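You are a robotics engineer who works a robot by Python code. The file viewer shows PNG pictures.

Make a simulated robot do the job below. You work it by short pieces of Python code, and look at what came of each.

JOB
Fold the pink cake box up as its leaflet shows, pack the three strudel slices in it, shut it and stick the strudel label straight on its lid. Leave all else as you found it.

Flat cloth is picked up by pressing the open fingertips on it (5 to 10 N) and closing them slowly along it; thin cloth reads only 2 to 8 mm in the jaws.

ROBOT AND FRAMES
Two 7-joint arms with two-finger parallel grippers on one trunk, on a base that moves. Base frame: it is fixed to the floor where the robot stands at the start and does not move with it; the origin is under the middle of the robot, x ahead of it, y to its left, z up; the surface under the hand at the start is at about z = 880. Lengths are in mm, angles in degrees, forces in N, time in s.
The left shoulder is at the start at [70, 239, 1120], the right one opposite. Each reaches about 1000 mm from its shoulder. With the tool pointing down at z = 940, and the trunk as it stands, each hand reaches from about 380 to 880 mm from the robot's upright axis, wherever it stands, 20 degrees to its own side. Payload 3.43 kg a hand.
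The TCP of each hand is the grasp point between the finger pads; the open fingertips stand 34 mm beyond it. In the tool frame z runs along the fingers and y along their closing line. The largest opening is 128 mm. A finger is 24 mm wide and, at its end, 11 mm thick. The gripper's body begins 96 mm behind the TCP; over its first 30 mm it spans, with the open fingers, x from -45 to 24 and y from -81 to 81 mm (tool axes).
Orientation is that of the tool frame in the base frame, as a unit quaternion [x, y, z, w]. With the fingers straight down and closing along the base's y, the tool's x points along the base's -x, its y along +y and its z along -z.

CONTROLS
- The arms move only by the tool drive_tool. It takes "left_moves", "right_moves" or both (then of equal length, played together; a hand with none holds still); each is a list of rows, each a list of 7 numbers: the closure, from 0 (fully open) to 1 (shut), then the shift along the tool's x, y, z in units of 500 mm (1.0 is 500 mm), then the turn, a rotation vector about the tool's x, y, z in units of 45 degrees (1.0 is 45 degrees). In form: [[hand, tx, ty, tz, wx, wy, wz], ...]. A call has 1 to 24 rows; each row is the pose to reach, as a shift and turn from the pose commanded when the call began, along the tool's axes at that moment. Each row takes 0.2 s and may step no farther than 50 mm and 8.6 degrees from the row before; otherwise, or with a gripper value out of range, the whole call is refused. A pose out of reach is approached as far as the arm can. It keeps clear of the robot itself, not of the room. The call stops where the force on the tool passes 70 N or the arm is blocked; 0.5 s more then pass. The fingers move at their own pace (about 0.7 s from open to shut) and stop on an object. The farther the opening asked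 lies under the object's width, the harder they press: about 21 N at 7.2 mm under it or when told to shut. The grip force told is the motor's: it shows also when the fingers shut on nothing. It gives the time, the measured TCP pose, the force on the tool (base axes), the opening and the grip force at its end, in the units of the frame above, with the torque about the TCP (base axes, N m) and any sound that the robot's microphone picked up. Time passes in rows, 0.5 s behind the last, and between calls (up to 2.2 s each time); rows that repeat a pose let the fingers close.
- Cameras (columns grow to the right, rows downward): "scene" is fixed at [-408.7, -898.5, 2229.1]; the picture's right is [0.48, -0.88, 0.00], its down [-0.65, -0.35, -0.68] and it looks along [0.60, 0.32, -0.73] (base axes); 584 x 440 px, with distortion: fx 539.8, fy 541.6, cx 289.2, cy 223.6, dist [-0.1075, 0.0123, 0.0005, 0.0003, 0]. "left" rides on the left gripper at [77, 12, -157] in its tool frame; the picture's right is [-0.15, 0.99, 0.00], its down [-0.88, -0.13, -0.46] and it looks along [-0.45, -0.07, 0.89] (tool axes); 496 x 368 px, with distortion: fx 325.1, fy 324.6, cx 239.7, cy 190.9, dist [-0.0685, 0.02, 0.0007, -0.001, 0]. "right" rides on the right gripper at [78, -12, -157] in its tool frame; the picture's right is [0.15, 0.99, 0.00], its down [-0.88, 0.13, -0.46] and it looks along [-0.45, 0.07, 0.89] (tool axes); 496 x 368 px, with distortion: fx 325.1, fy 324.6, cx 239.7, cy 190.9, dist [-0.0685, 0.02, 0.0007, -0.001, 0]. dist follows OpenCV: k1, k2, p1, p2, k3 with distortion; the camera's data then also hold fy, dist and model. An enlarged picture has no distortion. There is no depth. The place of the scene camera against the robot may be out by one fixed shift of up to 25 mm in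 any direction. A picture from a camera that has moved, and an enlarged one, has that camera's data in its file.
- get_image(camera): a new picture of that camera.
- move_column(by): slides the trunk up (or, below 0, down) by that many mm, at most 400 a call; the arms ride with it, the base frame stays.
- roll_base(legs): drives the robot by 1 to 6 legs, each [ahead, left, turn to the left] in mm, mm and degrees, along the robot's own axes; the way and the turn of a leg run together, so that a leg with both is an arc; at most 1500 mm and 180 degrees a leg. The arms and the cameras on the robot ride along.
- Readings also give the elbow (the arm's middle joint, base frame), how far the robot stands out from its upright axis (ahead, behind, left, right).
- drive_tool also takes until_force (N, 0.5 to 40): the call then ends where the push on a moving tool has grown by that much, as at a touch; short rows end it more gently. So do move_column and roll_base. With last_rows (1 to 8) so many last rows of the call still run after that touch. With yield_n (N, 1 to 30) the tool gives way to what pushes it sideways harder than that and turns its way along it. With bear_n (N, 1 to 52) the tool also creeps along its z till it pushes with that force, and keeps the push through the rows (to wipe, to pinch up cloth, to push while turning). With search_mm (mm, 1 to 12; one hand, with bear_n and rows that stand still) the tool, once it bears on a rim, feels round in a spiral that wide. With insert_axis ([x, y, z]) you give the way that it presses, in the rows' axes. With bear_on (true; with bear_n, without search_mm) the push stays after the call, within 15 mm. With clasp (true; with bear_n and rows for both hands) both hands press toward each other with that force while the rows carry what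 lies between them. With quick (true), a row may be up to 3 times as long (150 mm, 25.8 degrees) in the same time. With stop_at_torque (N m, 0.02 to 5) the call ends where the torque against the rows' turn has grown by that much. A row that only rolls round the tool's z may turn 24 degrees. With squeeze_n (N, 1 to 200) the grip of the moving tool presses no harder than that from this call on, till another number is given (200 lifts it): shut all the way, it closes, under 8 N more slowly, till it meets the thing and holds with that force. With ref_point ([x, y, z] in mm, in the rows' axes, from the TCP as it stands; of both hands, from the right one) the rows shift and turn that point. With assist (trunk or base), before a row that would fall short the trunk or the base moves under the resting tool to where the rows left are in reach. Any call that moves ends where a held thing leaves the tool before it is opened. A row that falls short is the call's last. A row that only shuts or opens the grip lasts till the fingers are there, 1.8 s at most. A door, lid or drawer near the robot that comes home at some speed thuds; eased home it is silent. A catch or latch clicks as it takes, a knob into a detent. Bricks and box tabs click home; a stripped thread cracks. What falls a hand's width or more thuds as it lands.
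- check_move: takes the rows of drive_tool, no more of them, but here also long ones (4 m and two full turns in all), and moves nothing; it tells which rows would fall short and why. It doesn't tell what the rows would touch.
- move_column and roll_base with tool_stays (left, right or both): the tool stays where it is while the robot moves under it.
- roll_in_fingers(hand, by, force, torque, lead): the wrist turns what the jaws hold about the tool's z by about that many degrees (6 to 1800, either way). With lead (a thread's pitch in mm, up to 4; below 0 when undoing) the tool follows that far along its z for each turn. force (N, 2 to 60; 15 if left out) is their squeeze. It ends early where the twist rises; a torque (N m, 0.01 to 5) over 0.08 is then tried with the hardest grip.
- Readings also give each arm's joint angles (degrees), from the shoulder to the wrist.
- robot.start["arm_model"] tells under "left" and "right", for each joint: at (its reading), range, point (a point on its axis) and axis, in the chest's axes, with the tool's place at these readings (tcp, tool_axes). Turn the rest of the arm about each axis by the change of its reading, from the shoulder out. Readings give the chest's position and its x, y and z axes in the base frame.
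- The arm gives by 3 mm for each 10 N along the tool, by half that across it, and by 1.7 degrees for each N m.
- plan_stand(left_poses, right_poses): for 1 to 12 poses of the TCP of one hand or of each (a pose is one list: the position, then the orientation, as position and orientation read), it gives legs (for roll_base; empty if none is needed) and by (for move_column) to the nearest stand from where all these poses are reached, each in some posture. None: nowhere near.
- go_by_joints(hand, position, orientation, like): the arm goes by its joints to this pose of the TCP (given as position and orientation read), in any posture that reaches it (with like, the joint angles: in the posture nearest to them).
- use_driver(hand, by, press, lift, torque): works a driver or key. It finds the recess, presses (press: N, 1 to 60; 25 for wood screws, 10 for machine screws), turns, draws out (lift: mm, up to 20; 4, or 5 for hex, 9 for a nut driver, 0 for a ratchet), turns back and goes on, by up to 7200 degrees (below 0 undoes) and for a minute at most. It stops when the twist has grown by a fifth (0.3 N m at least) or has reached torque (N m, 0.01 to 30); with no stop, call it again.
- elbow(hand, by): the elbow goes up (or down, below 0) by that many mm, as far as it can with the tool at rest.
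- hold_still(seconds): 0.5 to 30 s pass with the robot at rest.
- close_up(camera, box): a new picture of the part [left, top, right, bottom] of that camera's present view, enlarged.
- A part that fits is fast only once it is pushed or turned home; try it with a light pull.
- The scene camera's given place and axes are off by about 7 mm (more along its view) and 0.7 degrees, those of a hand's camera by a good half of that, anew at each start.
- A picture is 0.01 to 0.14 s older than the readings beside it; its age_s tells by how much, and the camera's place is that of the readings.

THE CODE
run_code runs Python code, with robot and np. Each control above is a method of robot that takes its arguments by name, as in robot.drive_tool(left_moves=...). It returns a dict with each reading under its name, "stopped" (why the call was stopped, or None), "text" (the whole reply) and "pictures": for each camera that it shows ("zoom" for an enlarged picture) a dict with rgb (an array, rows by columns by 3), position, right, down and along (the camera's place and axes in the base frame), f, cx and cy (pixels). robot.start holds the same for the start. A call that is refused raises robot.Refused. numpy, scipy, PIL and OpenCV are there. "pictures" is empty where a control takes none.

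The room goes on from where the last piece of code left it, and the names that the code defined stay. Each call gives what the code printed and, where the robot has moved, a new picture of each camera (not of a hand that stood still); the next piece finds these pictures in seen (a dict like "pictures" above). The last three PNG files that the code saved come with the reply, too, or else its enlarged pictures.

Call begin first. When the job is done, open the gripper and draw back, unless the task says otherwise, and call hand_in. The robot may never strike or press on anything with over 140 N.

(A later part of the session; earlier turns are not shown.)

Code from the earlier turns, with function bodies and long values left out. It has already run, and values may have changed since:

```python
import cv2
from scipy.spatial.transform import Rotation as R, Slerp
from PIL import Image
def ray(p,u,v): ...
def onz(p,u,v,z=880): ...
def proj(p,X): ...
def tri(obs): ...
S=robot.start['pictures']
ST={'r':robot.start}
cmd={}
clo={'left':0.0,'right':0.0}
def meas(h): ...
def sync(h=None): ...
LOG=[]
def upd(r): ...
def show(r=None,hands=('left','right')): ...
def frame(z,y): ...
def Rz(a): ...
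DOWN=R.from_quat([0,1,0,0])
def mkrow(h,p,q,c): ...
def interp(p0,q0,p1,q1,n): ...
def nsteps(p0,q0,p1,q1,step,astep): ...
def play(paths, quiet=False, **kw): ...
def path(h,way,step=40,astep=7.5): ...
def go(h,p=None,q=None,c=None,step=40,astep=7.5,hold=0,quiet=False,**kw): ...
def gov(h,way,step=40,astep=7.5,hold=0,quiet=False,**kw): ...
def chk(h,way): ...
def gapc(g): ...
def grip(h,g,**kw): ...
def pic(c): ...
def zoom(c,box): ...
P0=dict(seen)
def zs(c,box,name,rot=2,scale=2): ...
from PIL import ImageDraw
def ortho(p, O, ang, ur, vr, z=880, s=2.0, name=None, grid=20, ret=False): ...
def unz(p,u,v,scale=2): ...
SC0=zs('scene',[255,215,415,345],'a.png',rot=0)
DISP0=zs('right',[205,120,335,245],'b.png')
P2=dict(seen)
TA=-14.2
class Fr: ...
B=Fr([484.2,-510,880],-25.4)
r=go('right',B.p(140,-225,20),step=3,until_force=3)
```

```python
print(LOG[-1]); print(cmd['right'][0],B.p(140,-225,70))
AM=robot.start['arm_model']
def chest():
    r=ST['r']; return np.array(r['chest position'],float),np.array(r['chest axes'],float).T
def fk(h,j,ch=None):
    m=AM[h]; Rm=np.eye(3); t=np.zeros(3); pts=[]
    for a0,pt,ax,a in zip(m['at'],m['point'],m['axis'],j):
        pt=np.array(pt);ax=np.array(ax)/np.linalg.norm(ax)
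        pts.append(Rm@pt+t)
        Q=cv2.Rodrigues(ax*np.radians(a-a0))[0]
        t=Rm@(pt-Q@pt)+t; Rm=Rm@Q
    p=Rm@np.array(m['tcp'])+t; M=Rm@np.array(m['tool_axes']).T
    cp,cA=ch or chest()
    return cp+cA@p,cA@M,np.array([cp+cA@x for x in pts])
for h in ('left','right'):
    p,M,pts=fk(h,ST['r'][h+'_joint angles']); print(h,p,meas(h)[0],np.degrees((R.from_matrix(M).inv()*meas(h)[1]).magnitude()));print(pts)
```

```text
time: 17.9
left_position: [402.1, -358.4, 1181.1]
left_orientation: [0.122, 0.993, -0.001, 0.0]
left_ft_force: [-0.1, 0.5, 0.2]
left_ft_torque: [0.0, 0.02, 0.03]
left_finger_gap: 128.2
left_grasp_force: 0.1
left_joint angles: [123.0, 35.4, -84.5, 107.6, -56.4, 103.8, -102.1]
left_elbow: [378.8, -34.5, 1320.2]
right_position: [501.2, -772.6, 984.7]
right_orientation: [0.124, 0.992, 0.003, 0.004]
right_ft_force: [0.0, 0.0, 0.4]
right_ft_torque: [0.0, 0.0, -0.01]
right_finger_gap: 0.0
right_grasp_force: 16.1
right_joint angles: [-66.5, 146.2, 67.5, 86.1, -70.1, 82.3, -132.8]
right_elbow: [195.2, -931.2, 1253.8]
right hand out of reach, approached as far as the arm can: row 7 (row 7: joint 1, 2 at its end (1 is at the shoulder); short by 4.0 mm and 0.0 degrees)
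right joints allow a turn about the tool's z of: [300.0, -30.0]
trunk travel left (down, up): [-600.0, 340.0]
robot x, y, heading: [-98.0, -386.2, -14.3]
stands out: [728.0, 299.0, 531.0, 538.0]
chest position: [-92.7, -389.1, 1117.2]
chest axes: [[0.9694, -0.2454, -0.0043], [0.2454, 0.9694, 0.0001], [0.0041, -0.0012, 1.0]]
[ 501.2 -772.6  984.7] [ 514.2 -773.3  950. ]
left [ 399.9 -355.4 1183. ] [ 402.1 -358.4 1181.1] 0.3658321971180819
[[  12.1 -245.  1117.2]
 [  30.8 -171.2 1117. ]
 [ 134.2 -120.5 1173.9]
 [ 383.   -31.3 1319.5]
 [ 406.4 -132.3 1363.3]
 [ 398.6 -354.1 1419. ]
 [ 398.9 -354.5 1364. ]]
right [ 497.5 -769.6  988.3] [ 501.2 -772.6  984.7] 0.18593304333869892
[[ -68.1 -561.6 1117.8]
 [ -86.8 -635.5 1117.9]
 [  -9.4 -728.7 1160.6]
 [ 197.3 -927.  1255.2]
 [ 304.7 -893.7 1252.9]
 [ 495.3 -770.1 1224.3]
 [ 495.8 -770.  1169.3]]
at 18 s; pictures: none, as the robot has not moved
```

```python
from scipy.optimize import least_squares
def play(paths,quiet=False,**kw):
    n=len(next(iter(paths.values()))); r=None
    for i in range(0,n,24):
        a={h+'_moves':[mkrow(h,*w) for w in P[i:i+24]] for h,P in paths.items()}
        r=upd(robot.drive_tool(**a,**kw)); bad=bool(r['stopped']) or 'out of reach' in r['text']
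        for h,P in paths.items():
            w=P[i:i+24][-1]; clo[h]=w[2]
            cmd[h]=(np.array(w[0],float),w[1])
            if bad or 'bear_n' in kw or 'yield_n' in kw: sync(h)
        if bad: break
    r['bad']=bad
    if not quiet or (bad and 'until_force' not in kw): show(r,list(paths))
    return r
def ik(h,p,q,j0,ch=None,wc=0.02,wn=0.0):
    rg=np.array(AM[h]['range']);mid=rg.mean(1);hw=(rg[:,1]-rg[:,0])/2; Mq=q.as_matrix(); j0=np.clip(np.array(j0,float),rg[:,0]+.01,rg[:,1]-.01)
    def f(j):
        pp,M,_=fk(h,j,ch)
        return np.r_[pp-p,cv2.Rodrigues(Mq.T@M)[0].ravel()*300,wc*100*((j-mid)/hw)**3,wn*(j-j0)]
    s=least_squares(f,j0,bounds=(rg[:,0],rg[:,1]),max_nfev=60)
    return s.x,np.linalg.norm(s.fun[:6]),np.min(hw-np.abs(s.x-mid))
def iks(h,p,q,ch=None,n=14,pr=True):
    rg=np.array(AM[h]['range']);rs=np.random.RandomState(0);out=[]
    for i in range(n):
        j,e,m=ik(h,p,q,rs.uniform(rg[:,0]*.8,rg[:,1]*.8),ch)
        if e<3 and not any(np.abs(j-o[0]).max()<8 for o in out): out.append((j,e,m))
    out.sort(key=lambda o:-o[2])
    if pr:
        for j,e,m in out: print(h,j,'margin %.0f'%m,'elbow',fk(h,j,ch)[2][3])
    return out
cp,cA=chest()
for dz in (0,150,300):
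    print('dz',dz)
    for h,y in (('right',-80),('left',80)):
        iks(h,B.p(0,y,50),Rz(TA)*DOWN,(cp+[0,0,dz],cA))
```

```text
dz 0
right [ 104.3   22.4 -102.2  101.   -78.2   81.  -103.7] margin 34 elbow [ 265.8 -862.2 1212. ]
right [ 102.8   22.6 -100.   101.   100.6  -82.8   76.7] margin 32 elbow [ 266.9 -864.3 1202.3]
left [ 103.7   26.4 -102.4   97.5  -78.6   82.4 -111. ] margin 33 elbow [ 446.9 -109.3 1203.9]
left [ 102.3   26.7 -100.3   97.4  100.2  -84.1   69.3] margin 31 elbow [ 448.5 -108.2 1195.1]
dz 150
right [  87.9   21.9 -102.8   99.4  -94.3   76.8 -101.8] margin 38 elbow [ 277.4 -862.2 1245.1]
right [ 83.8  22.6 -97.1  99.4  82.7 -81.5  77.7] margin 33 elbow [ 272.9 -865.4 1219.6]
left [  87.5   26.1 -102.1   95.9  -93.7   77.2 -109.5] margin 38 elbow [ 455.9 -114.2 1242.4]
left [ 85.2  26.4 -98.6  95.9  84.5 -79.9  70.3] margin 35 elbow [ 454.4 -111.6 1228.2]
left [ 79.1  26.8 -89.5  95.9  79.8 -86.7  69.3] margin 28 elbow [ 448.9 -107.7 1191.4]
dz 300
right [  71.1   19.6 -101.4   88.9 -108.3   72.5 -106. ] margin 43 elbow [ 263.1 -841.3 1277.2]
right [ 65.9  20.2 -93.4  88.9  67.2 -78.2  71.7] margin 37 elbow [ 249.1 -842.  1247.2]
right [ 56.5  19.6 -79.   88.9  58.7 -88.   66.7] margin 27 elbow [ 223.3 -831.7 1194.5]
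right [ 49.   17.5 -67.1  88.9  50.9 -95.6  61.3] margin 19 elbow [ 202.1 -812.1 1153.4]
right [  43.9   14.9  -58.6   88.9   44.5 -100.8   56.6] margin 14 elbow [ 187.1 -791.4 1125.9]
right [  23.9  -14.5  -10.8   88.9   -9.4 -115.    11.8] margin 0 elbow [ 131.3 -574.5 1052.8]
left [  71.8   23.1 -101.1   85.3 -106.1   71.1 -113.4] margin 44 elbow [ 437.2 -131.2 1283.7]
left [ 52.6  21.6 -69.5  85.3  55.3 -91.3  56.9] margin 24 elbow [ 384.2 -127.5 1176.8]
left [  38.8   13.   -44.1   85.3   35.5 -105.4   43. ] margin 10 elbow [ 322.8 -169.4 1102. ]
left [  29.    -3.7  -17.    85.3    5.4 -114.    18.9] margin 1 elbow [ 248.3 -265.2 1058.7]
at 18 s; pictures: none, as the robot has not moved
```

```python
r=upd(robot.move_column(by=160)); sync(); show(r)
T=Fr([484.2,-510,880],TA)
go('right',T.p(-80,-300,340),Rz(TA)*DOWN)
def gj(h,p,q,like=None):
    kw={} if like is None else {'like':list(map(float,like))}
    r=upd(robot.go_by_joints(hand=h,position=list(map(float,p)),orientation=list(map(float,q.as_quat())),**kw)); sync(h); show(r,[h]); print(ST['r'][h+'_joint angles']); return r
j,e,m=ik('right',T.p(-60,-280,300),Rz(TA)*DOWN,[88,22,-102,99,-94,77,-102]);print(j,e,m)
gj('right',T.p(-60,-280,300),Rz(TA)*DOWN,j)
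```

```text
t=20.4 stop=None
  L p=[ 402.9 -358.3 1339.2] z=[-0.002 -0.002 -1.   ] y=[ 0.242  0.97  -0.002] F=[-0.1 -0.6 -0.2] T=[0.01, 0.02, 0.02] gap=128.2 gf=0.0
  R p=[ 499.9 -773.1 1145.5] z=[ 0.004  0.003 -1.   ] y=[0.244 0.97  0.004] F=[ 0.4 -0.4 -0.2] T=[0.03, -0.01, 0.0] gap=0.0 gf=17.0
t=22.0 stop=None
  R p=[ 333.3 -780.7 1219. ] z=[ 0.011  0.005 -1.   ] y=[0.244 0.97  0.007] F=[0.4 0.  0.4] T=[-0.02, -0.02, 0.01] gap=0.0 gf=16.1
  right joints allow a turn about the tool's z of: [310.0, -50.0]
[ 115.2   48.9 -102.   113.   -72.1   90.3 -117.6] 0.005611539981655542 24.682582462163225
t=30.0 stop=None
  R p=[ 357.2 -767.2 1180.2] z=[-0.002  0.002 -1.   ] y=[0.244 0.97  0.002] F=[-0.6  0.   0.9] T=[0.0, 0.05, 0.01] gap=0.0 gf=16.1
[112.5, 49.2, -97.6, 113.4, -72.9, 93.0, -116.4]
at 30 s; pictures: scene, right, left
```

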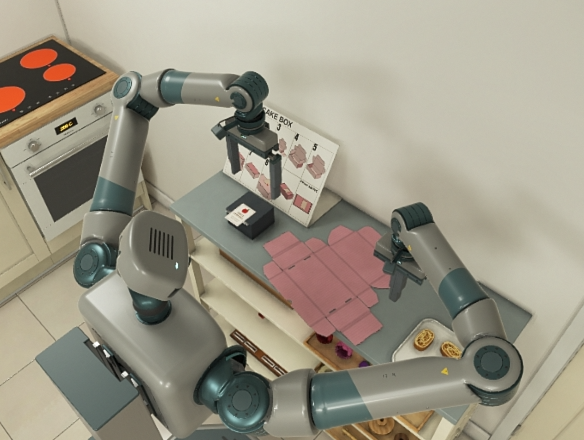

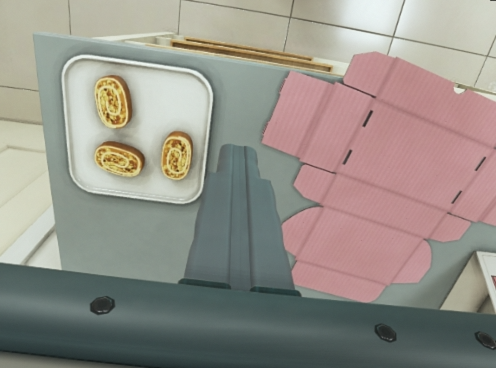

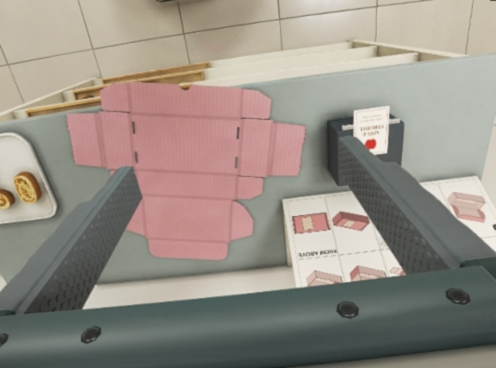

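```python
P3=dict(seen)
def still(t=0.6,hands=('left','right')):
    r=upd(robot.hold_still(seconds=t)); show(r,hands); return r
go('right',B.p(140,-225,100),Rz(TA)*DOWN,c=1.0)
go('right',B.p(140,-225,62),quiet=True)
r=go('right',B.p(140,-225,20),step=2,until_force=3)
still(1,['right'])
go('right',B.p(140,-225,60),quiet=True)
go('right',B.p(0,-70,60),quiet=True)
r=go('right',B.p(0,-70,20),step=2,until_force=3)
still(1,['right'])
```

```text
t=32.0 stop=None
  R p=[ 513.4 -773.1  980.2] z=[-0.006 -0.001 -1.   ] y=[ 0.242  0.97  -0.003] F=[0.2 0.  0.3] T=[-0.02, 0.02, 0.0] gap=0.0 gf=16.1
  right joints allow a turn about the tool's z of: [300.0, -40.0]
t=36.9 stop=stopped in row 17 (right hand): the force on the tool changed by as much as was asked; the commanded pose now lies on the row's line, as far along as the tool got
  R p=[ 516.1 -772.6  914.2] z=[-0.002 -0.004 -1.   ] y=[ 0.244  0.97  -0.004] F=[0.7 0.6 0.8] T=[-0.02, -0.03, -0.06] gap=0.0 gf=17.2
  right joints allow a turn about the tool's z of: [300.0, -40.0] | stopped in row 17 (right hand): the force on the tool changed by as much as was asked; the commanded pose now lies on the row's line, as far along as the tool got
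t=37.9 stop=None
  R p=[ 515.9 -772.5  914.2] z=[-0.002 -0.004 -1.   ] y=[ 0.244  0.97  -0.004] F=[0.8 0.1 0.6] T=[0.02, -0.05, 0.02] gap=0.0 gf=16.4
t=43.9 stop=stopped in row 14 (right hand): the force on the tool changed by as much as was asked; the commanded pose now lies on the row's line, as far along as the tool got
  R p=[ 454.8 -573.5  916.7] z=[-0.004 -0.001 -1.   ] y=[ 0.244  0.97  -0.002] F=[0.5 0.1 0.6] T=[-0.02, 0.02, -0.05] gap=0.0 gf=16.0
  right joints allow a turn about the tool's z of: [270.0, -70.0] | stopped in row 14 (right hand): the force on the tool changed by as much as was asked; the commanded pose now lies on the row's line, as far along as the tool got
t=44.9 stop=None
  R p=[ 453.4 -572.5  915.4] z=[-0.004 -0.003 -1.   ] y=[ 0.244  0.97  -0.004] F=[ 0.3  0.1 -0.3] T=[0.0, -0.02, -0.01] gap=0.0 gf=16.0
at 45 s; pictures: scene, right
```

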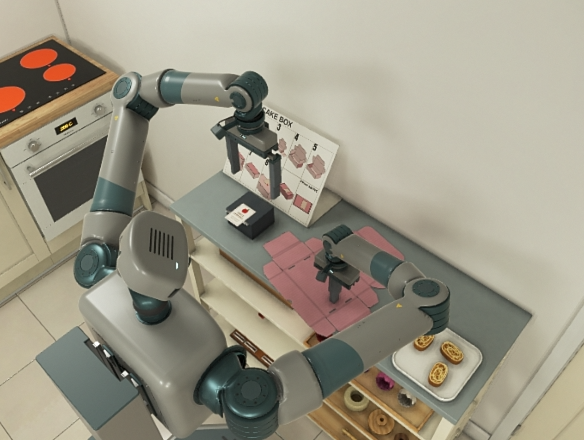

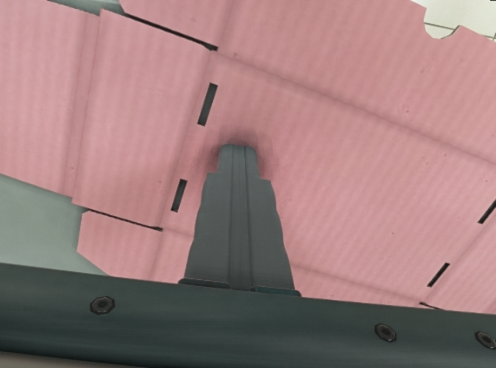

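```python
P4=dict(seen)
zs('right',[195,125,285,192],'a.png',rot=0,scale=1.5)
zs('right',[60,150,200,255],'b.png',rot=0,scale=1.5)
zs('scene',[305,225,405,320],'c.png',rot=0,scale=1.8)
```

```text
at 45 s; pictures: a.png, b.png, c.png
```

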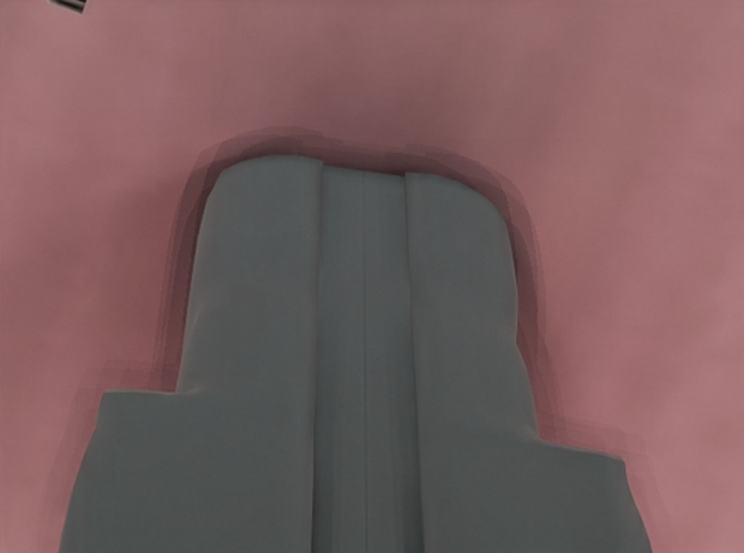

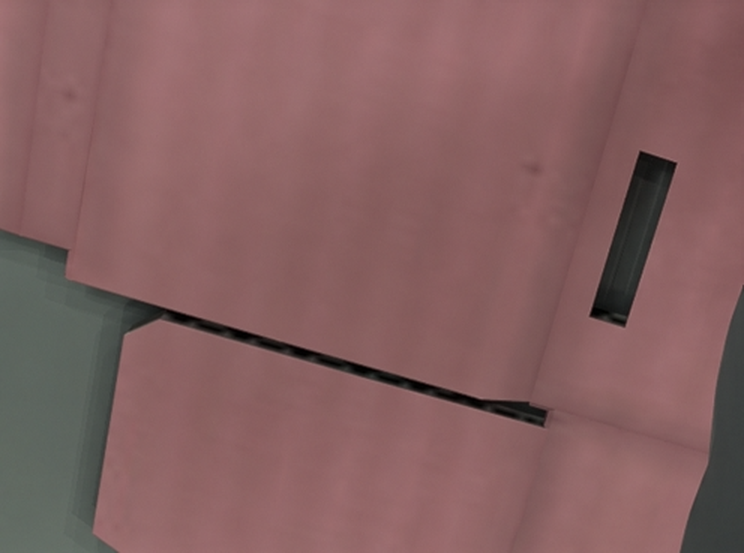

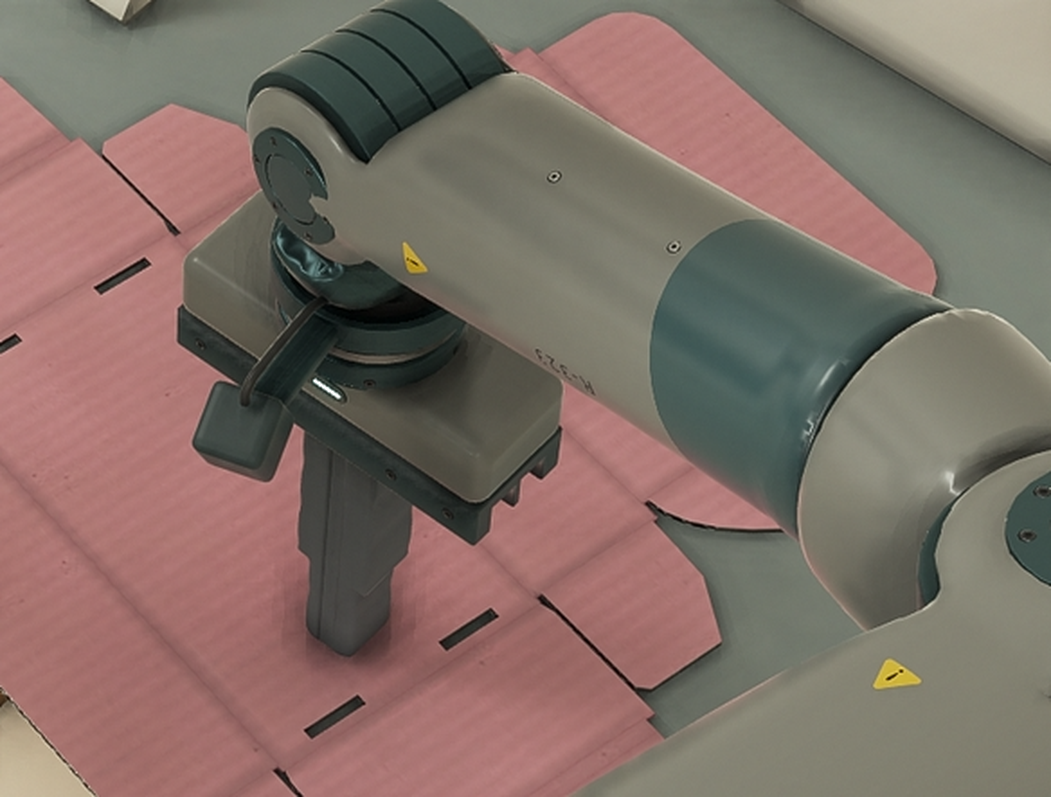

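```python
CAL=[]
def snap(h):
    p=pic(h); p['tool']=meas(h); p['hand']=h; return p
def camtool(h,campos,q):
    off=np.array([77,12,-157.]) if h=='left' else np.array([78,-12,-157.])
    return np.array(campos)-q.apply(off)
go('right',B.p(0,-70,120),quiet=True)
go('left',T.p(-80,330,400),quiet=True)
for yaw,tilt,cp_ in [(0,0,(-90,-10,330)),(0,-15,(-10,0,300)),(45,0,(-70,-70,340)),(80,0,(-20,-90,350)),(-15,15,(-160,20,300))]:
    q=Rz(B.a+yaw)*R.from_euler('y',-tilt,degrees=True)*DOWN
    r=go('right',camtool('right',B.p(*cp_),q),q,c=0,hold=2,quiet=True)
    upd(robot.hold_still(seconds=0.8)); CAL.append(snap('right')); print(ST['r']['right_joint angles'])
Image.fromarray(np.vstack([np.hstack([CAL[i]['rgb'] for i in (0,1,2)]),np.hstack([CAL[i]['rgb'] for i in (3,4,4)])])).save('a.png')
```

```text
[99.4, 12.3, -99.9, 94.8, -81.8, 81.4, -87.6]
[91.5, 8.6, -98.0, 73.3, -72.1, 86.6, -105.7]
[97.9, 13.7, -96.7, 98.0, -83.8, 84.1, -129.8]
[97.2, 14.5, -94.3, 97.5, -83.8, 86.4, -166.1]
[99.1, 9.1, -99.6, 107.2, -96.9, 87.8, -55.5]
at 63 s; pictures: scene, right, left, a.png
```

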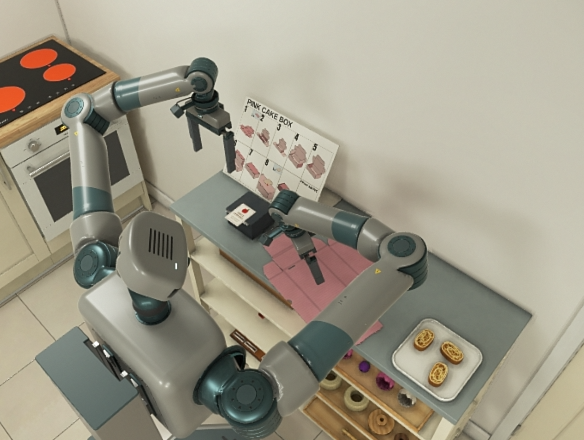

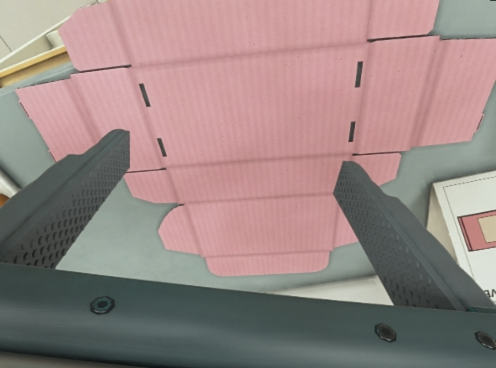

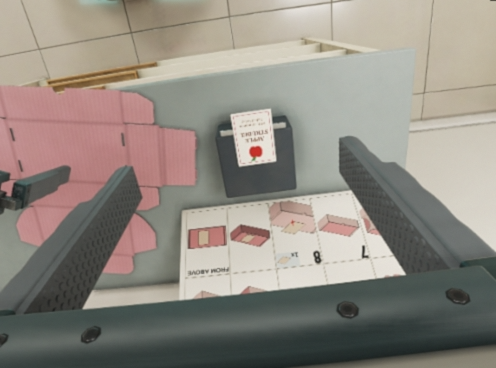

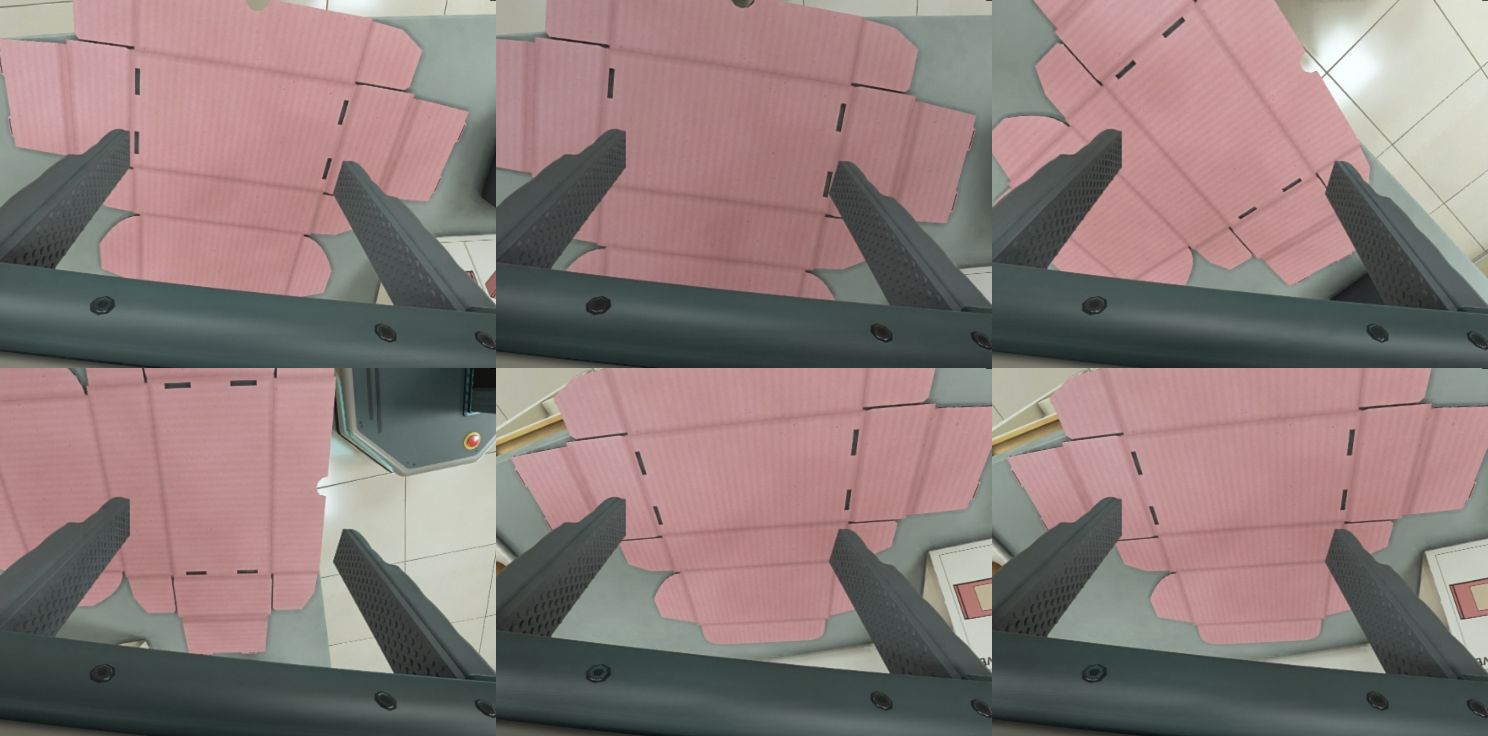

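```python
go('right',T.p(-60,-330,260),Rz(TA)*DOWN,quiet=True)
for yaw,tilt,cp_ in [(0,0,(-90,10,330)),(0,-15,(-20,0,300)),(-45,0,(-70,70,340)),(-80,0,(-20,80,350)),(20,15,(-160,-30,300))]:
    q=Rz(B.a+yaw)*R.from_euler('y',-tilt,degrees=True)*DOWN
    r=go('left',camtool('left',B.p(*cp_),q),q,c=0,hold=2,quiet=True)
    upd(robot.hold_still(seconds=0.8)); CAL.append(snap('left')); print(ST['r']['left_joint angles'])
Image.fromarray(np.vstack([np.hstack([CAL[i]['rgb'] for i in (5,6,7)]),np.hstack([CAL[i]['rgb'] for i in (8,9,9)])])).save('a.png')
```

```text
[100.5, 18.6, -101.6, 99.3, -81.8, 80.1, -112.0]
[93.8, 10.9, -101.9, 78.0, -72.1, 88.4, -126.1]
[99.1, 20.7, -98.0, 102.0, -83.1, 83.5, -156.0]
t=75.8 stop=None
  L p=[ 467.1 -498.  1070. ] z=[ 0.003  0.    -1.   ] y=[0.998 0.061 0.003] F=[-0.3  0.3  0.1] T=[0.01, 0.0, 0.0] gap=128.2 gf=0.0
  left hand out of reach, approached as far as the arm can: row 3 (row 3: joint 7 at its end (1 is at the shoulder); short by 2.0 mm and 5.0 degrees) | left joints allow a turn about the tool's z of: [0.0, -360.0]
[94.3, 20.6, -90.8, 101.1, -86.3, 89.8, -171.8]
[93.1, 21.0, -93.2, 116.5, -103.1, 90.4, -75.7]
at 80 s; pictures: scene, right, left, a.png
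```

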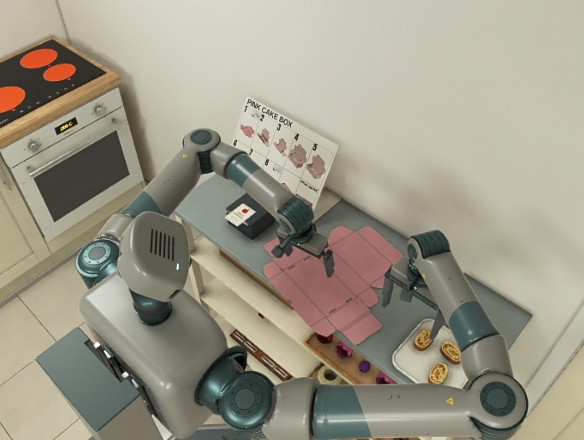

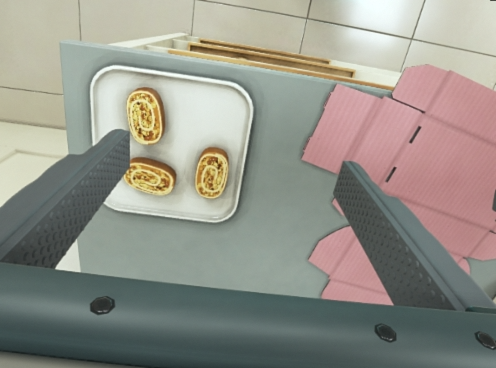

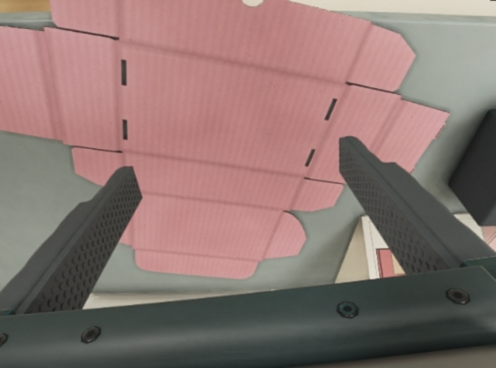

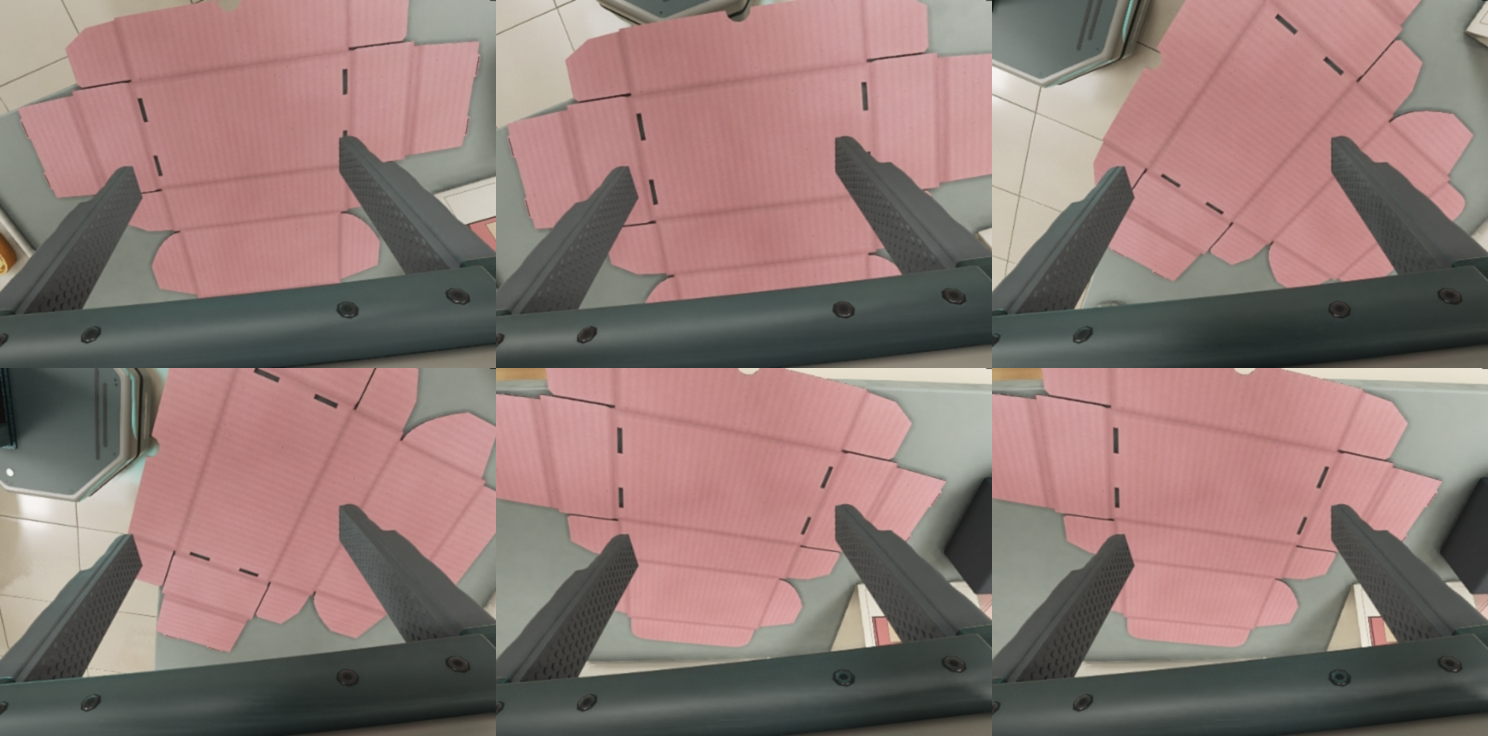

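```python
from scipy import ndimage as ndi
SG=np.array([[-1,1],[1,1],[-1,-1],[1,-1]])
def slots(p,Bf,sx=31.5,sy=103):
    im=p['rgb'][:,:,0].astype(float); lab,n=ndi.label(im<125); out={}
    for k,s in enumerate(SG):
        uv=proj(p,Bf.p(s[0]*sx,s[1]*sy,2))[0]
        best=None
        for i,slc in enumerate(ndi.find_objects(lab)):
            m=lab==i+1; a=m.sum()
            if not 30<a<260: continue
            c=np.array(ndi.center_of_mass(m))[::-1]
            if np.linalg.norm(c-uv)<11:
                md=ndi.binary_dilation(m,iterations=2); bg=np.median(im[ndi.binary_dilation(md,iterations=2)&~md]); w=np.clip((bg-im)/(bg-80),0,1)*md
                best=np.array(ndi.center_of_mass(w))[::-1]
        if best is not None: out[k]=best
    return out
OB=[(p,slots(p,B)) for p in CAL]
print([list(o) for p,o in OB])
CC={'left':np.zeros(6),'right':np.zeros(6),'scene':np.zeros(6)}
def fix(p,c=None):
    # apply the correction (in the tool frame for hand cameras)
    h=p.get('hand','scene'); c=CC[h] if c is None else c
    q=p['tool'][1] if h!='scene' else R.identity()
    o=dict(p); dR=q*R.from_rotvec(np.radians(c[3:]))*q.inv()
    o['position']=np.array(p['position'])+q.apply(c[:3])
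    for k in ('right','down','along'): o[k]=dR.apply(np.array(p[k]))
    return o
def res(x):
    Bf=Fr([x[0],x[1],880],x[2]); e=[]
    for p,o in OB:
        pp=fix(p,x[5:11] if p['hand']=='left' else x[11:17])
        for k,uv in o.items(): e+=list(proj(pp,Bf.p(SG[k][0]*x[3],SG[k][1]*x[4],2))[0]-uv)
    pr=np.r_[x[5:8]/3,x[8:11]/.4,x[11:14]/3,x[14:17]/.4]*0.8
    return np.r_[e,pr]
x0=np.r_[484.2,-510,-25.4,31.5,103,np.zeros(12)]
s=least_squares(res,x0);print(np.round(s.x,2).tolist(),np.sqrt(np.mean(res(x0)[:-12]**2)),np.sqrt(np.mean(s.fun[:-12]**2)))
CC['left']=s.x[5:11];CC['right']=s.x[11:17];B=Fr([s.x[0],s.x[1],880],s.x[2]);B0=B
ortho(fix(CAL[0]),B.o,B.a,(250,0),(130,-130),882,4.0,'a.png',grid=10)
ortho(fix(CAL[9]),B.o,B.a,(170,-170),(300,40),882,3.0,'b.png',grid=10)
```

```text
[[0, 1, 2, 3], [0, 2], [0, 1, 2, 3], [0, 1, 2, 3], [0, 1, 2, 3], [0, 2, 3], [0, 2, 3], [0, 1, 2, 3], [0, 1, 2, 3], [0, 1, 2, 3]]
[488.27, -507.68, -25.37, 31.35, 102.65, 0.39, 1.35, -1.13, -0.2, 0.24, -0.43, -2.58, 1.14, 3.05, -0.24, 0.01, -0.15] 2.45895749422094 0.5502861018494226
at 80 s; pictures: a.png, b.png
```

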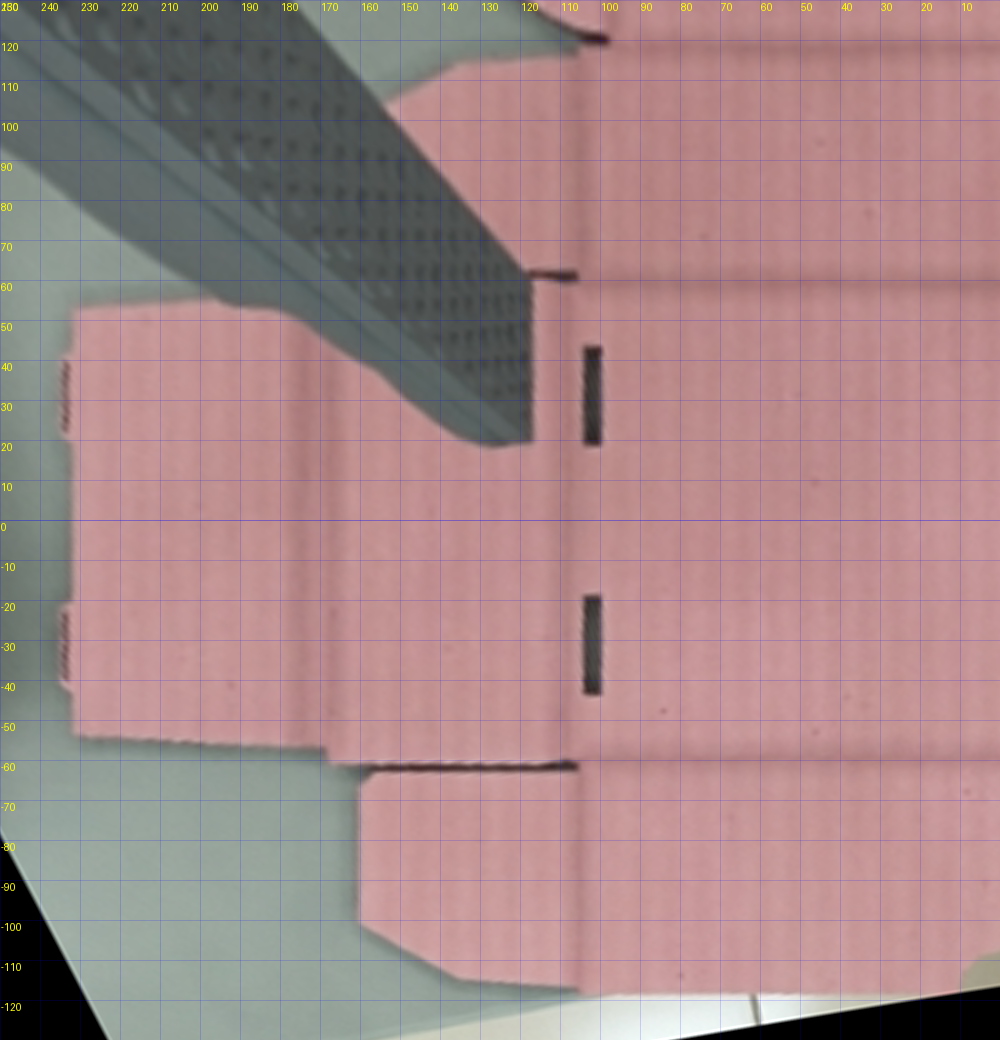

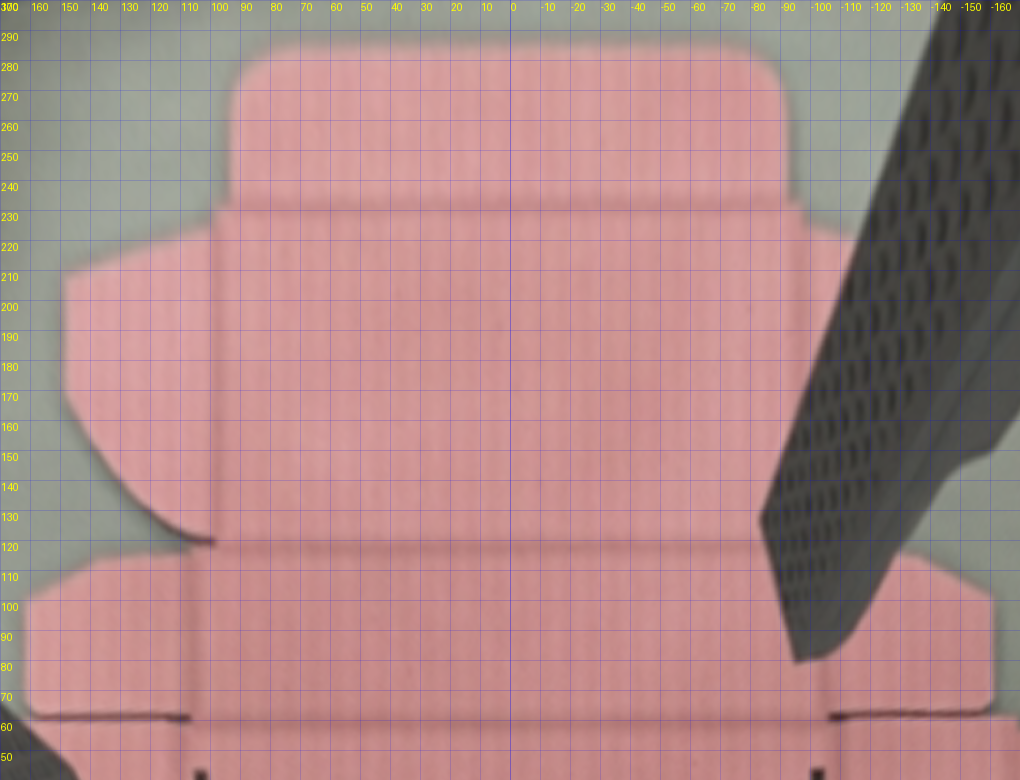

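```python
HW,HL,HH=59.5,109.5,58.5
def rect(x0,x1,y0,y1): return [(x0,y0),(x1,y0),(x1,y1),(x0,y1)]
PAN={} # name: (parent, hinge point, hinge axis, polygon in flat coordinates)
PAN['base']=(None,None,None,rect(-HW,HW,-HL,HL))
PAN['F']=('base',(-HW,0),(0,1),rect(-118,-HW,-105.5,105.5))
PAN['K']=('base',(HW,0),(0,-1),rect(HW,118,-105.5,105.5))
PAN['lid']=('K',(118,0),(0,-1),rect(118,232,-98,98))
PAN['tuck']=('lid',(232,0),(0,-1),[(232,-93),(268,-93),(281,-87),(286,-74),(286,74),(281,87),(268,93),(232,93)])
for sn,sy in (('L',1),('R',-1)):
    for wn,sx in (('F',-1),('K',1)):
        PAN['e'+wn+sn]=(wn,(0,sy*105.5),(sy,0),[(sx*a,sy*b) for a,b in [(62,105.5),(62,157),(65.5,160.5),(100.5,160.5),(114.5,136),(116.5,105.5)]])
    PAN['o'+sn]=('base',(0,sy*HL),(sy,0),rect(-60.5,60.5,sy*HL,sy*168))
    PAN['r'+sn]=('o'+sn,(0,sy*168),(sy,0),rect(-56.5,56.5,sy*168,sy*175.5))
    PAN['i'+sn]=('r'+sn,(0,sy*175.5),(sy,0),[(a,sy*b) for a,b in [(-56.5,175.5),(56.5,175.5),(53.5,232),(42,232),(41,235),(22,235),(21,232),(-21,232),(-22,235),(-41,235),(-42,232),(-53.5,232)]])
    PAN['d'+sn]=('lid',(0,sy*98),(sy,0),[(a,sy*b) for a,b in [(121,98),(124,110),(138,128),(168,148),(208,148),(226,98)]])
ANG={k:0.0 for k in PAN}
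def ptf(name,A):
    par,hp,ax,poly=PAN[name]
    if par is None: return np.eye(3),np.array([0,0,1.0])
    Rp,tp=ptf(par,A); Q=cv2.Rodrigues(np.array([ax[0],ax[1],0.])*np.radians(A.get(name,0)))[0]; hp=np.array([hp[0],hp[1],0.])
    return Rp@Q,Rp@(hp-Q@hp)+tp
def ppt(name,xy,A=None,Bf=None,off=0):
    A=ANG if A is None else A; Bf=Bf or B
    Rm,t=ptf(name,A); xy=np.atleast_2d(np.array(xy,float)); X=np.c_[xy,np.full(len(xy),off)]@Rm.T+t
    return Bf.p(X)
def overlay(p,name=None,A=None,Bf=None,scale=2,rot=0,only=None,fx=True):
    pp=fix(p) if fx else p
    im=Image.fromarray(p['rgb']).resize((int(p['rgb'].shape[1]*scale),int(p['rgb'].shape[0]*scale)),Image.LANCZOS); d=ImageDraw.Draw(im,'RGBA')
    for k in (only or PAN):
        poly=np.array(PAN[k][3],float); poly=np.vstack([poly,poly[:1]]); dense=np.vstack([np.linspace(a,b,6) for a,b in zip(poly[:-1],poly[1:])])
        X=ppt(k,dense,A,Bf)
        if ((X-pp['position'])@pp['along']).min()<20: continue
        uv=(proj(pp,X)+.5)*scale-.5
        d.line([tuple(x) for x in uv],fill=(0,255,255,170),width=1)
    if rot: im=im.rotate(90*rot,expand=True)
    if name: im.save(name)
    return im
# scene calibration on SC0 (zoom picture, shown x2)
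ob=[((286,353),(-31.35,102.65)),((391,291),(31.35,102.65)),((563,648),(-31.35,-102.65)),((672,578),(31.35,-102.65)),((618,69),(208,148)),((1033,451),(208,-148)),((909,754),(53.5,-232)),((92,207),(-53.5,232)),((997,356),(232,-98))]
def res(c):
    pp=fix(SC0,c); return np.r_[np.concatenate([proj(pp,B.p(x,y,2))[0]-((np.array(uv)+.5)/2-.5) for uv,(x,y) in ob]),c[:3]/15,c[3:]/.7]
s=least_squares(res,np.zeros(6));print(np.round(s.x,2).tolist(),s.fun); CC['scene']=s.x
sc=fix(P0['scene'])
T=Fr(B.o,TA)
for n,(u,v) in dict(tFL=(170,207),tFR=(455,424),tBR=(532,316),tB=(342,199),leafBR=(308,225),leafBL=(224,175)).items(): print(n,T.inv(onz(sc,u,v)))
print('leafTR',T.inv(tri([(sc,339,143),(P0['left'],124,261)])[0]),tri([(sc,339,143),(P0['left'],124,261)])[1])
for n,a,b in [('lab FL',(235,549),(439.5,135.5)),('lab BL',(402,239),(431,196))]:
    X,e=tri([(DISP0,*unz(DISP0,*a)),(P2['left'],*b)]);print(n,T.inv(X),e)
for n,a,b in [('lab FR',(482,648),(50.5,76)),('lab FL',(235,549),(118,81.5)),('lab BR',(632,322),(62.5,163.5))]:
    X,e=tri([(DISP0,*unz(DISP0,*a)),(S['left'],*b)]);print(n,T.inv(X),e)
def zp(c,box):
    p=zoom(c,box)
    if c!='scene': p['tool']=meas(c);p['hand']=c
    return p
overlay(zp('scene',[250,195,420,350]),'a.png')
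ortho(sc,T.o,T.a,(700,-650),(450,-200),882,0.9,'b.png',grid=50)
```

```text
[-10.11, -20.95, 5.46, 0.78, 0.54, 0.01] [-0.1 -0.2  0.5 -0.4  0.2  0.6  0.4 -0.1 -0.5  0.   0.3  0.1  0.3 -0.1 -0.3 -0.5 -0.9  0.5 -0.7 -1.4  0.4  1.1  0.8  0. ]
tFL [-100.2  609.9    0. ]
tFR [-106.1 -552.9    0. ]
tBR [ 332.3 -553.4    0. ]
tB [335.6 180.9   0. ]
leafBR [161.2 188.4   0. ]
leafBL [141.6 589.2   0. ]
leafTR [297.4 179.5 270.7] [5. 5.]
lab FL [-45.2 364.4  73.8] [1.1 1.1]
lab BL [ 42.8 366.   71.1] [1.7 1.7]
lab FR [-44.8 304.1  72.6] [0.5 0.5]
lab FL [-45.  365.8  71.7] [0.6 0.6]
lab BR [ 40.7 304.8  74.9] [0.5 0.5]
at 80 s; pictures: a.png, b.png
```

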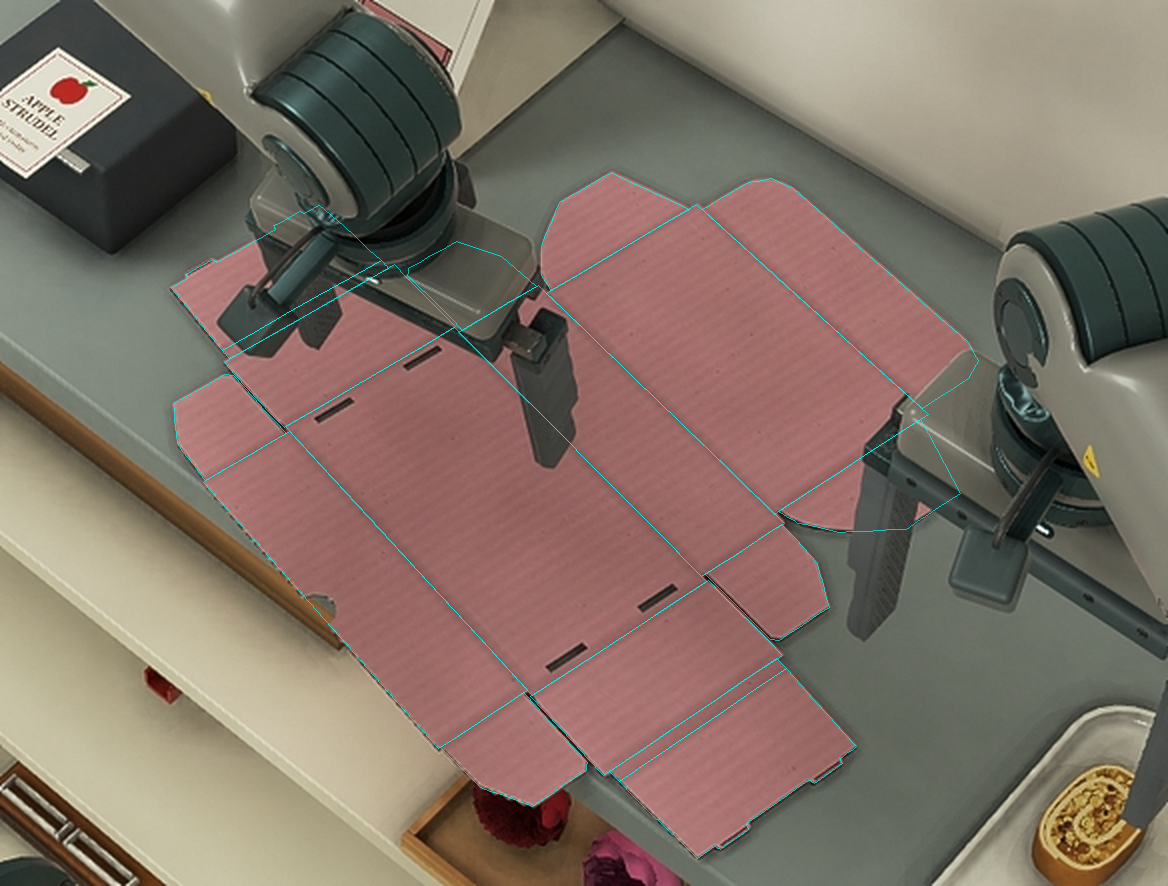

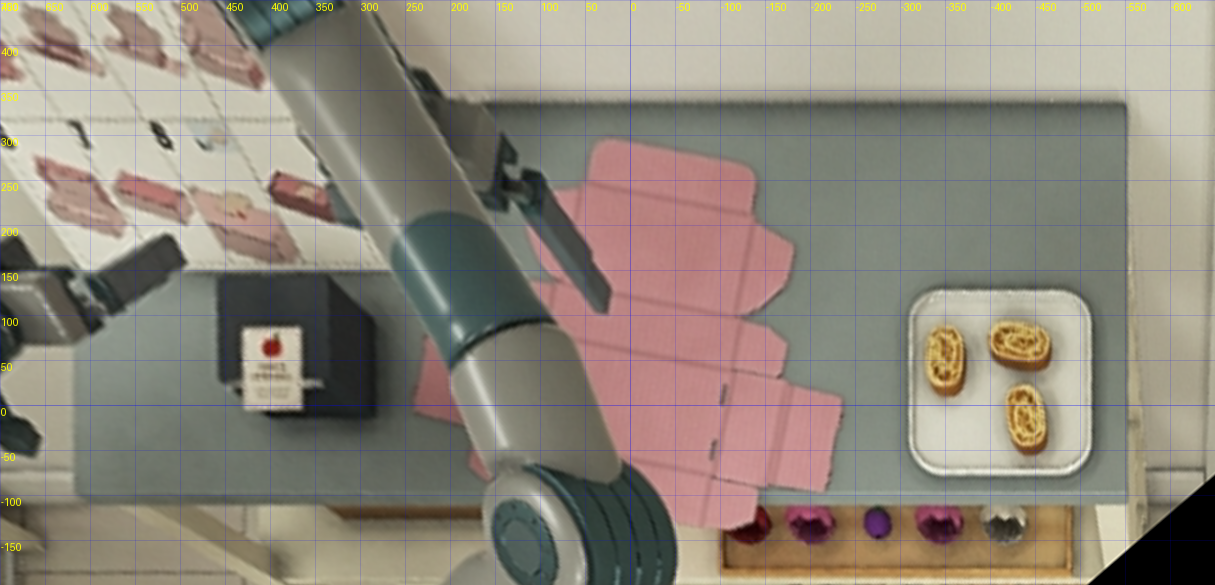

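```python
def hand_boxes(h,gap):
    g=gap/2; cy=12 if h=='left' else -12; Bx={}
    for s,n in ((1,'+'),(-1,'-')):
        Bx['tip'+n]=((-12,12),sorted((s*g,s*(g+11))),(-2,34))
        Bx['fin'+n]=((-13,13),sorted((s*g,s*(g+18))),(-96,-2))
    Bx['body']=((-45,24),(-83,83),(-165,-96))
    Bx['wrist']=((-48,48),(-48,48),(-285,-165))
    Bx['cam']=((40,105),(cy-24,cy+24),(-200,-145))
    return {k:np.array(v,float) for k,v in Bx.items()}
def sdbox(X,b):
    d=np.abs(X-b.mean(1))-(b[:,1]-b[:,0])/2
    return np.linalg.norm(np.maximum(d,0),axis=1)+np.minimum(d.max(1),0)
from matplotlib.path import Path as MP
SAMP={}
for k,v in PAN.items():
    poly=np.array(v[3],float);cl=np.vstack([poly,poly[:1]])
    e=np.vstack([np.linspace(a,b,max(2,int(np.linalg.norm(a-b)/3))) for a,b in zip(cl[:-1],cl[1:])])
    g=np.stack(np.meshgrid(np.arange(poly[:,0].min(),poly[:,0].max(),4),np.arange(poly[:,1].min(),poly[:,1].max(),4)),-1).reshape(-1,2)
    SAMP[k]=np.vstack([e,g[MP(poly).contains_points(g)]])
def grid3(a,b,c,s=8): return np.stack(np.meshgrid(*[np.linspace(u,v,max(2,int(abs(v-u)/s)+1)) for u,v in (a,b,c)]),-1).reshape(-1,3)
ENV={'table':T.p(grid3((-103,335),(-553,610),(0,0),10)),'wall':T.p(grid3((345,345),(-600,600),(0,600),20)),
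     'disp':T.p(np.vstack([grid3((-18,100),(278,400),(0,73),10),grid3((-46,0),(303,367),(73,73))])),'tray':T.p(grid3((-78,128),(-510,-308),(0,32),10))}
lf=grid3((0,1000),(180,592),(0,0),20); ENV['leaf']=T.p(np.c_[150+lf[:,0]*.125,lf[:,1],lf[:,0]*.29])
def hand_pts(h,p,q,gap):
    return np.vstack([q.apply(grid3(*b,s=12))+p for b in hand_boxes(h,gap).values()])
def clear(h,p,q,gap,A=None,other=None,thr=12,Bf=None,skip=()):
    obs={k:ppt(k,SAMP[k],A,Bf) for k in PAN}; obs.update(ENV)
    if other is not None: obs['other']=hand_pts('left' if h=='right' else 'right',*other)
    bx=hand_boxes(h,gap); out=[]
    for k,X in obs.items():
        if k in skip: continue
        Y=q.inv().apply(X-p)
        d=sorted((sdbox(Y,b).min(),n) for n,b in bx.items())
        for dd,n in d[:2]:
            if dd<(thr if k in PAN or k=='table' else 2*thr): out.append('%s/%s %.0f'%(k,n,dd))
    return out
def at(X,q,off): return np.array(X,float)-q.apply(np.array(off,float))
def Ry(a): return R.from_euler('y',a,degrees=True)
def Rx(a): return R.from_euler('x',a,degrees=True)
def oth(h):
    o='left' if h=='right' else 'right'; return (*meas(o),ST['r'][o+'_finger_gap'])
def bear(h,N,axis=(0,0,-1),rows=8,on=True,quiet=False):
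    p,q=cmd[h]; kw=dict(bear_n=N,insert_axis=list(map(float,q.inv().apply(axis))))
    if on: kw['bear_on']=True
    return play({h:[(p,q,clo[h])]*rows},quiet=quiet,**kw)
qH=Rz(B.a)*Ry(20)*DOWN
pH=at(B.p(12,10,2),qH,(-12,0,34))
qF=Rz(B.a)*Ry(-48)*DOWN
def arcF(th,rad=45,y=-50):
    t=np.radians(th); return at(B.p(-HW-rad*np.cos(t)-1*np.sin(t),y,1+rad*np.sin(t)-1*np.cos(t)),qF,(-12,0,34))
print(clear('left',pH,qH,120))
for th in (-20,20,50,90,125):
    A=dict(ANG,F=max(th,0)); print(th,clear('right',arcF(th),qF,0,A,(pH,qH,120)),ik('right',arcF(th),qF,ST['r']['right_joint angles']))
print(ik('left',pH,qH,ST['r']['left_joint angles']))
go('left',pH+[0,0,60],qH,c=gapc(120))
go('left',pH+[0,0,10],quiet=True)
go('left',pH-[0,0,8],step=2,until_force=3)
bear('left',14)
```

```text
Traceback (most recent call last):
  File "code20", line 14, in <module>
    from matplotlib.path import Path as MP
ModuleNotFoundError: No module named 'matplotlib'
at 80 s; pictures: none, as the robot has not moved
```

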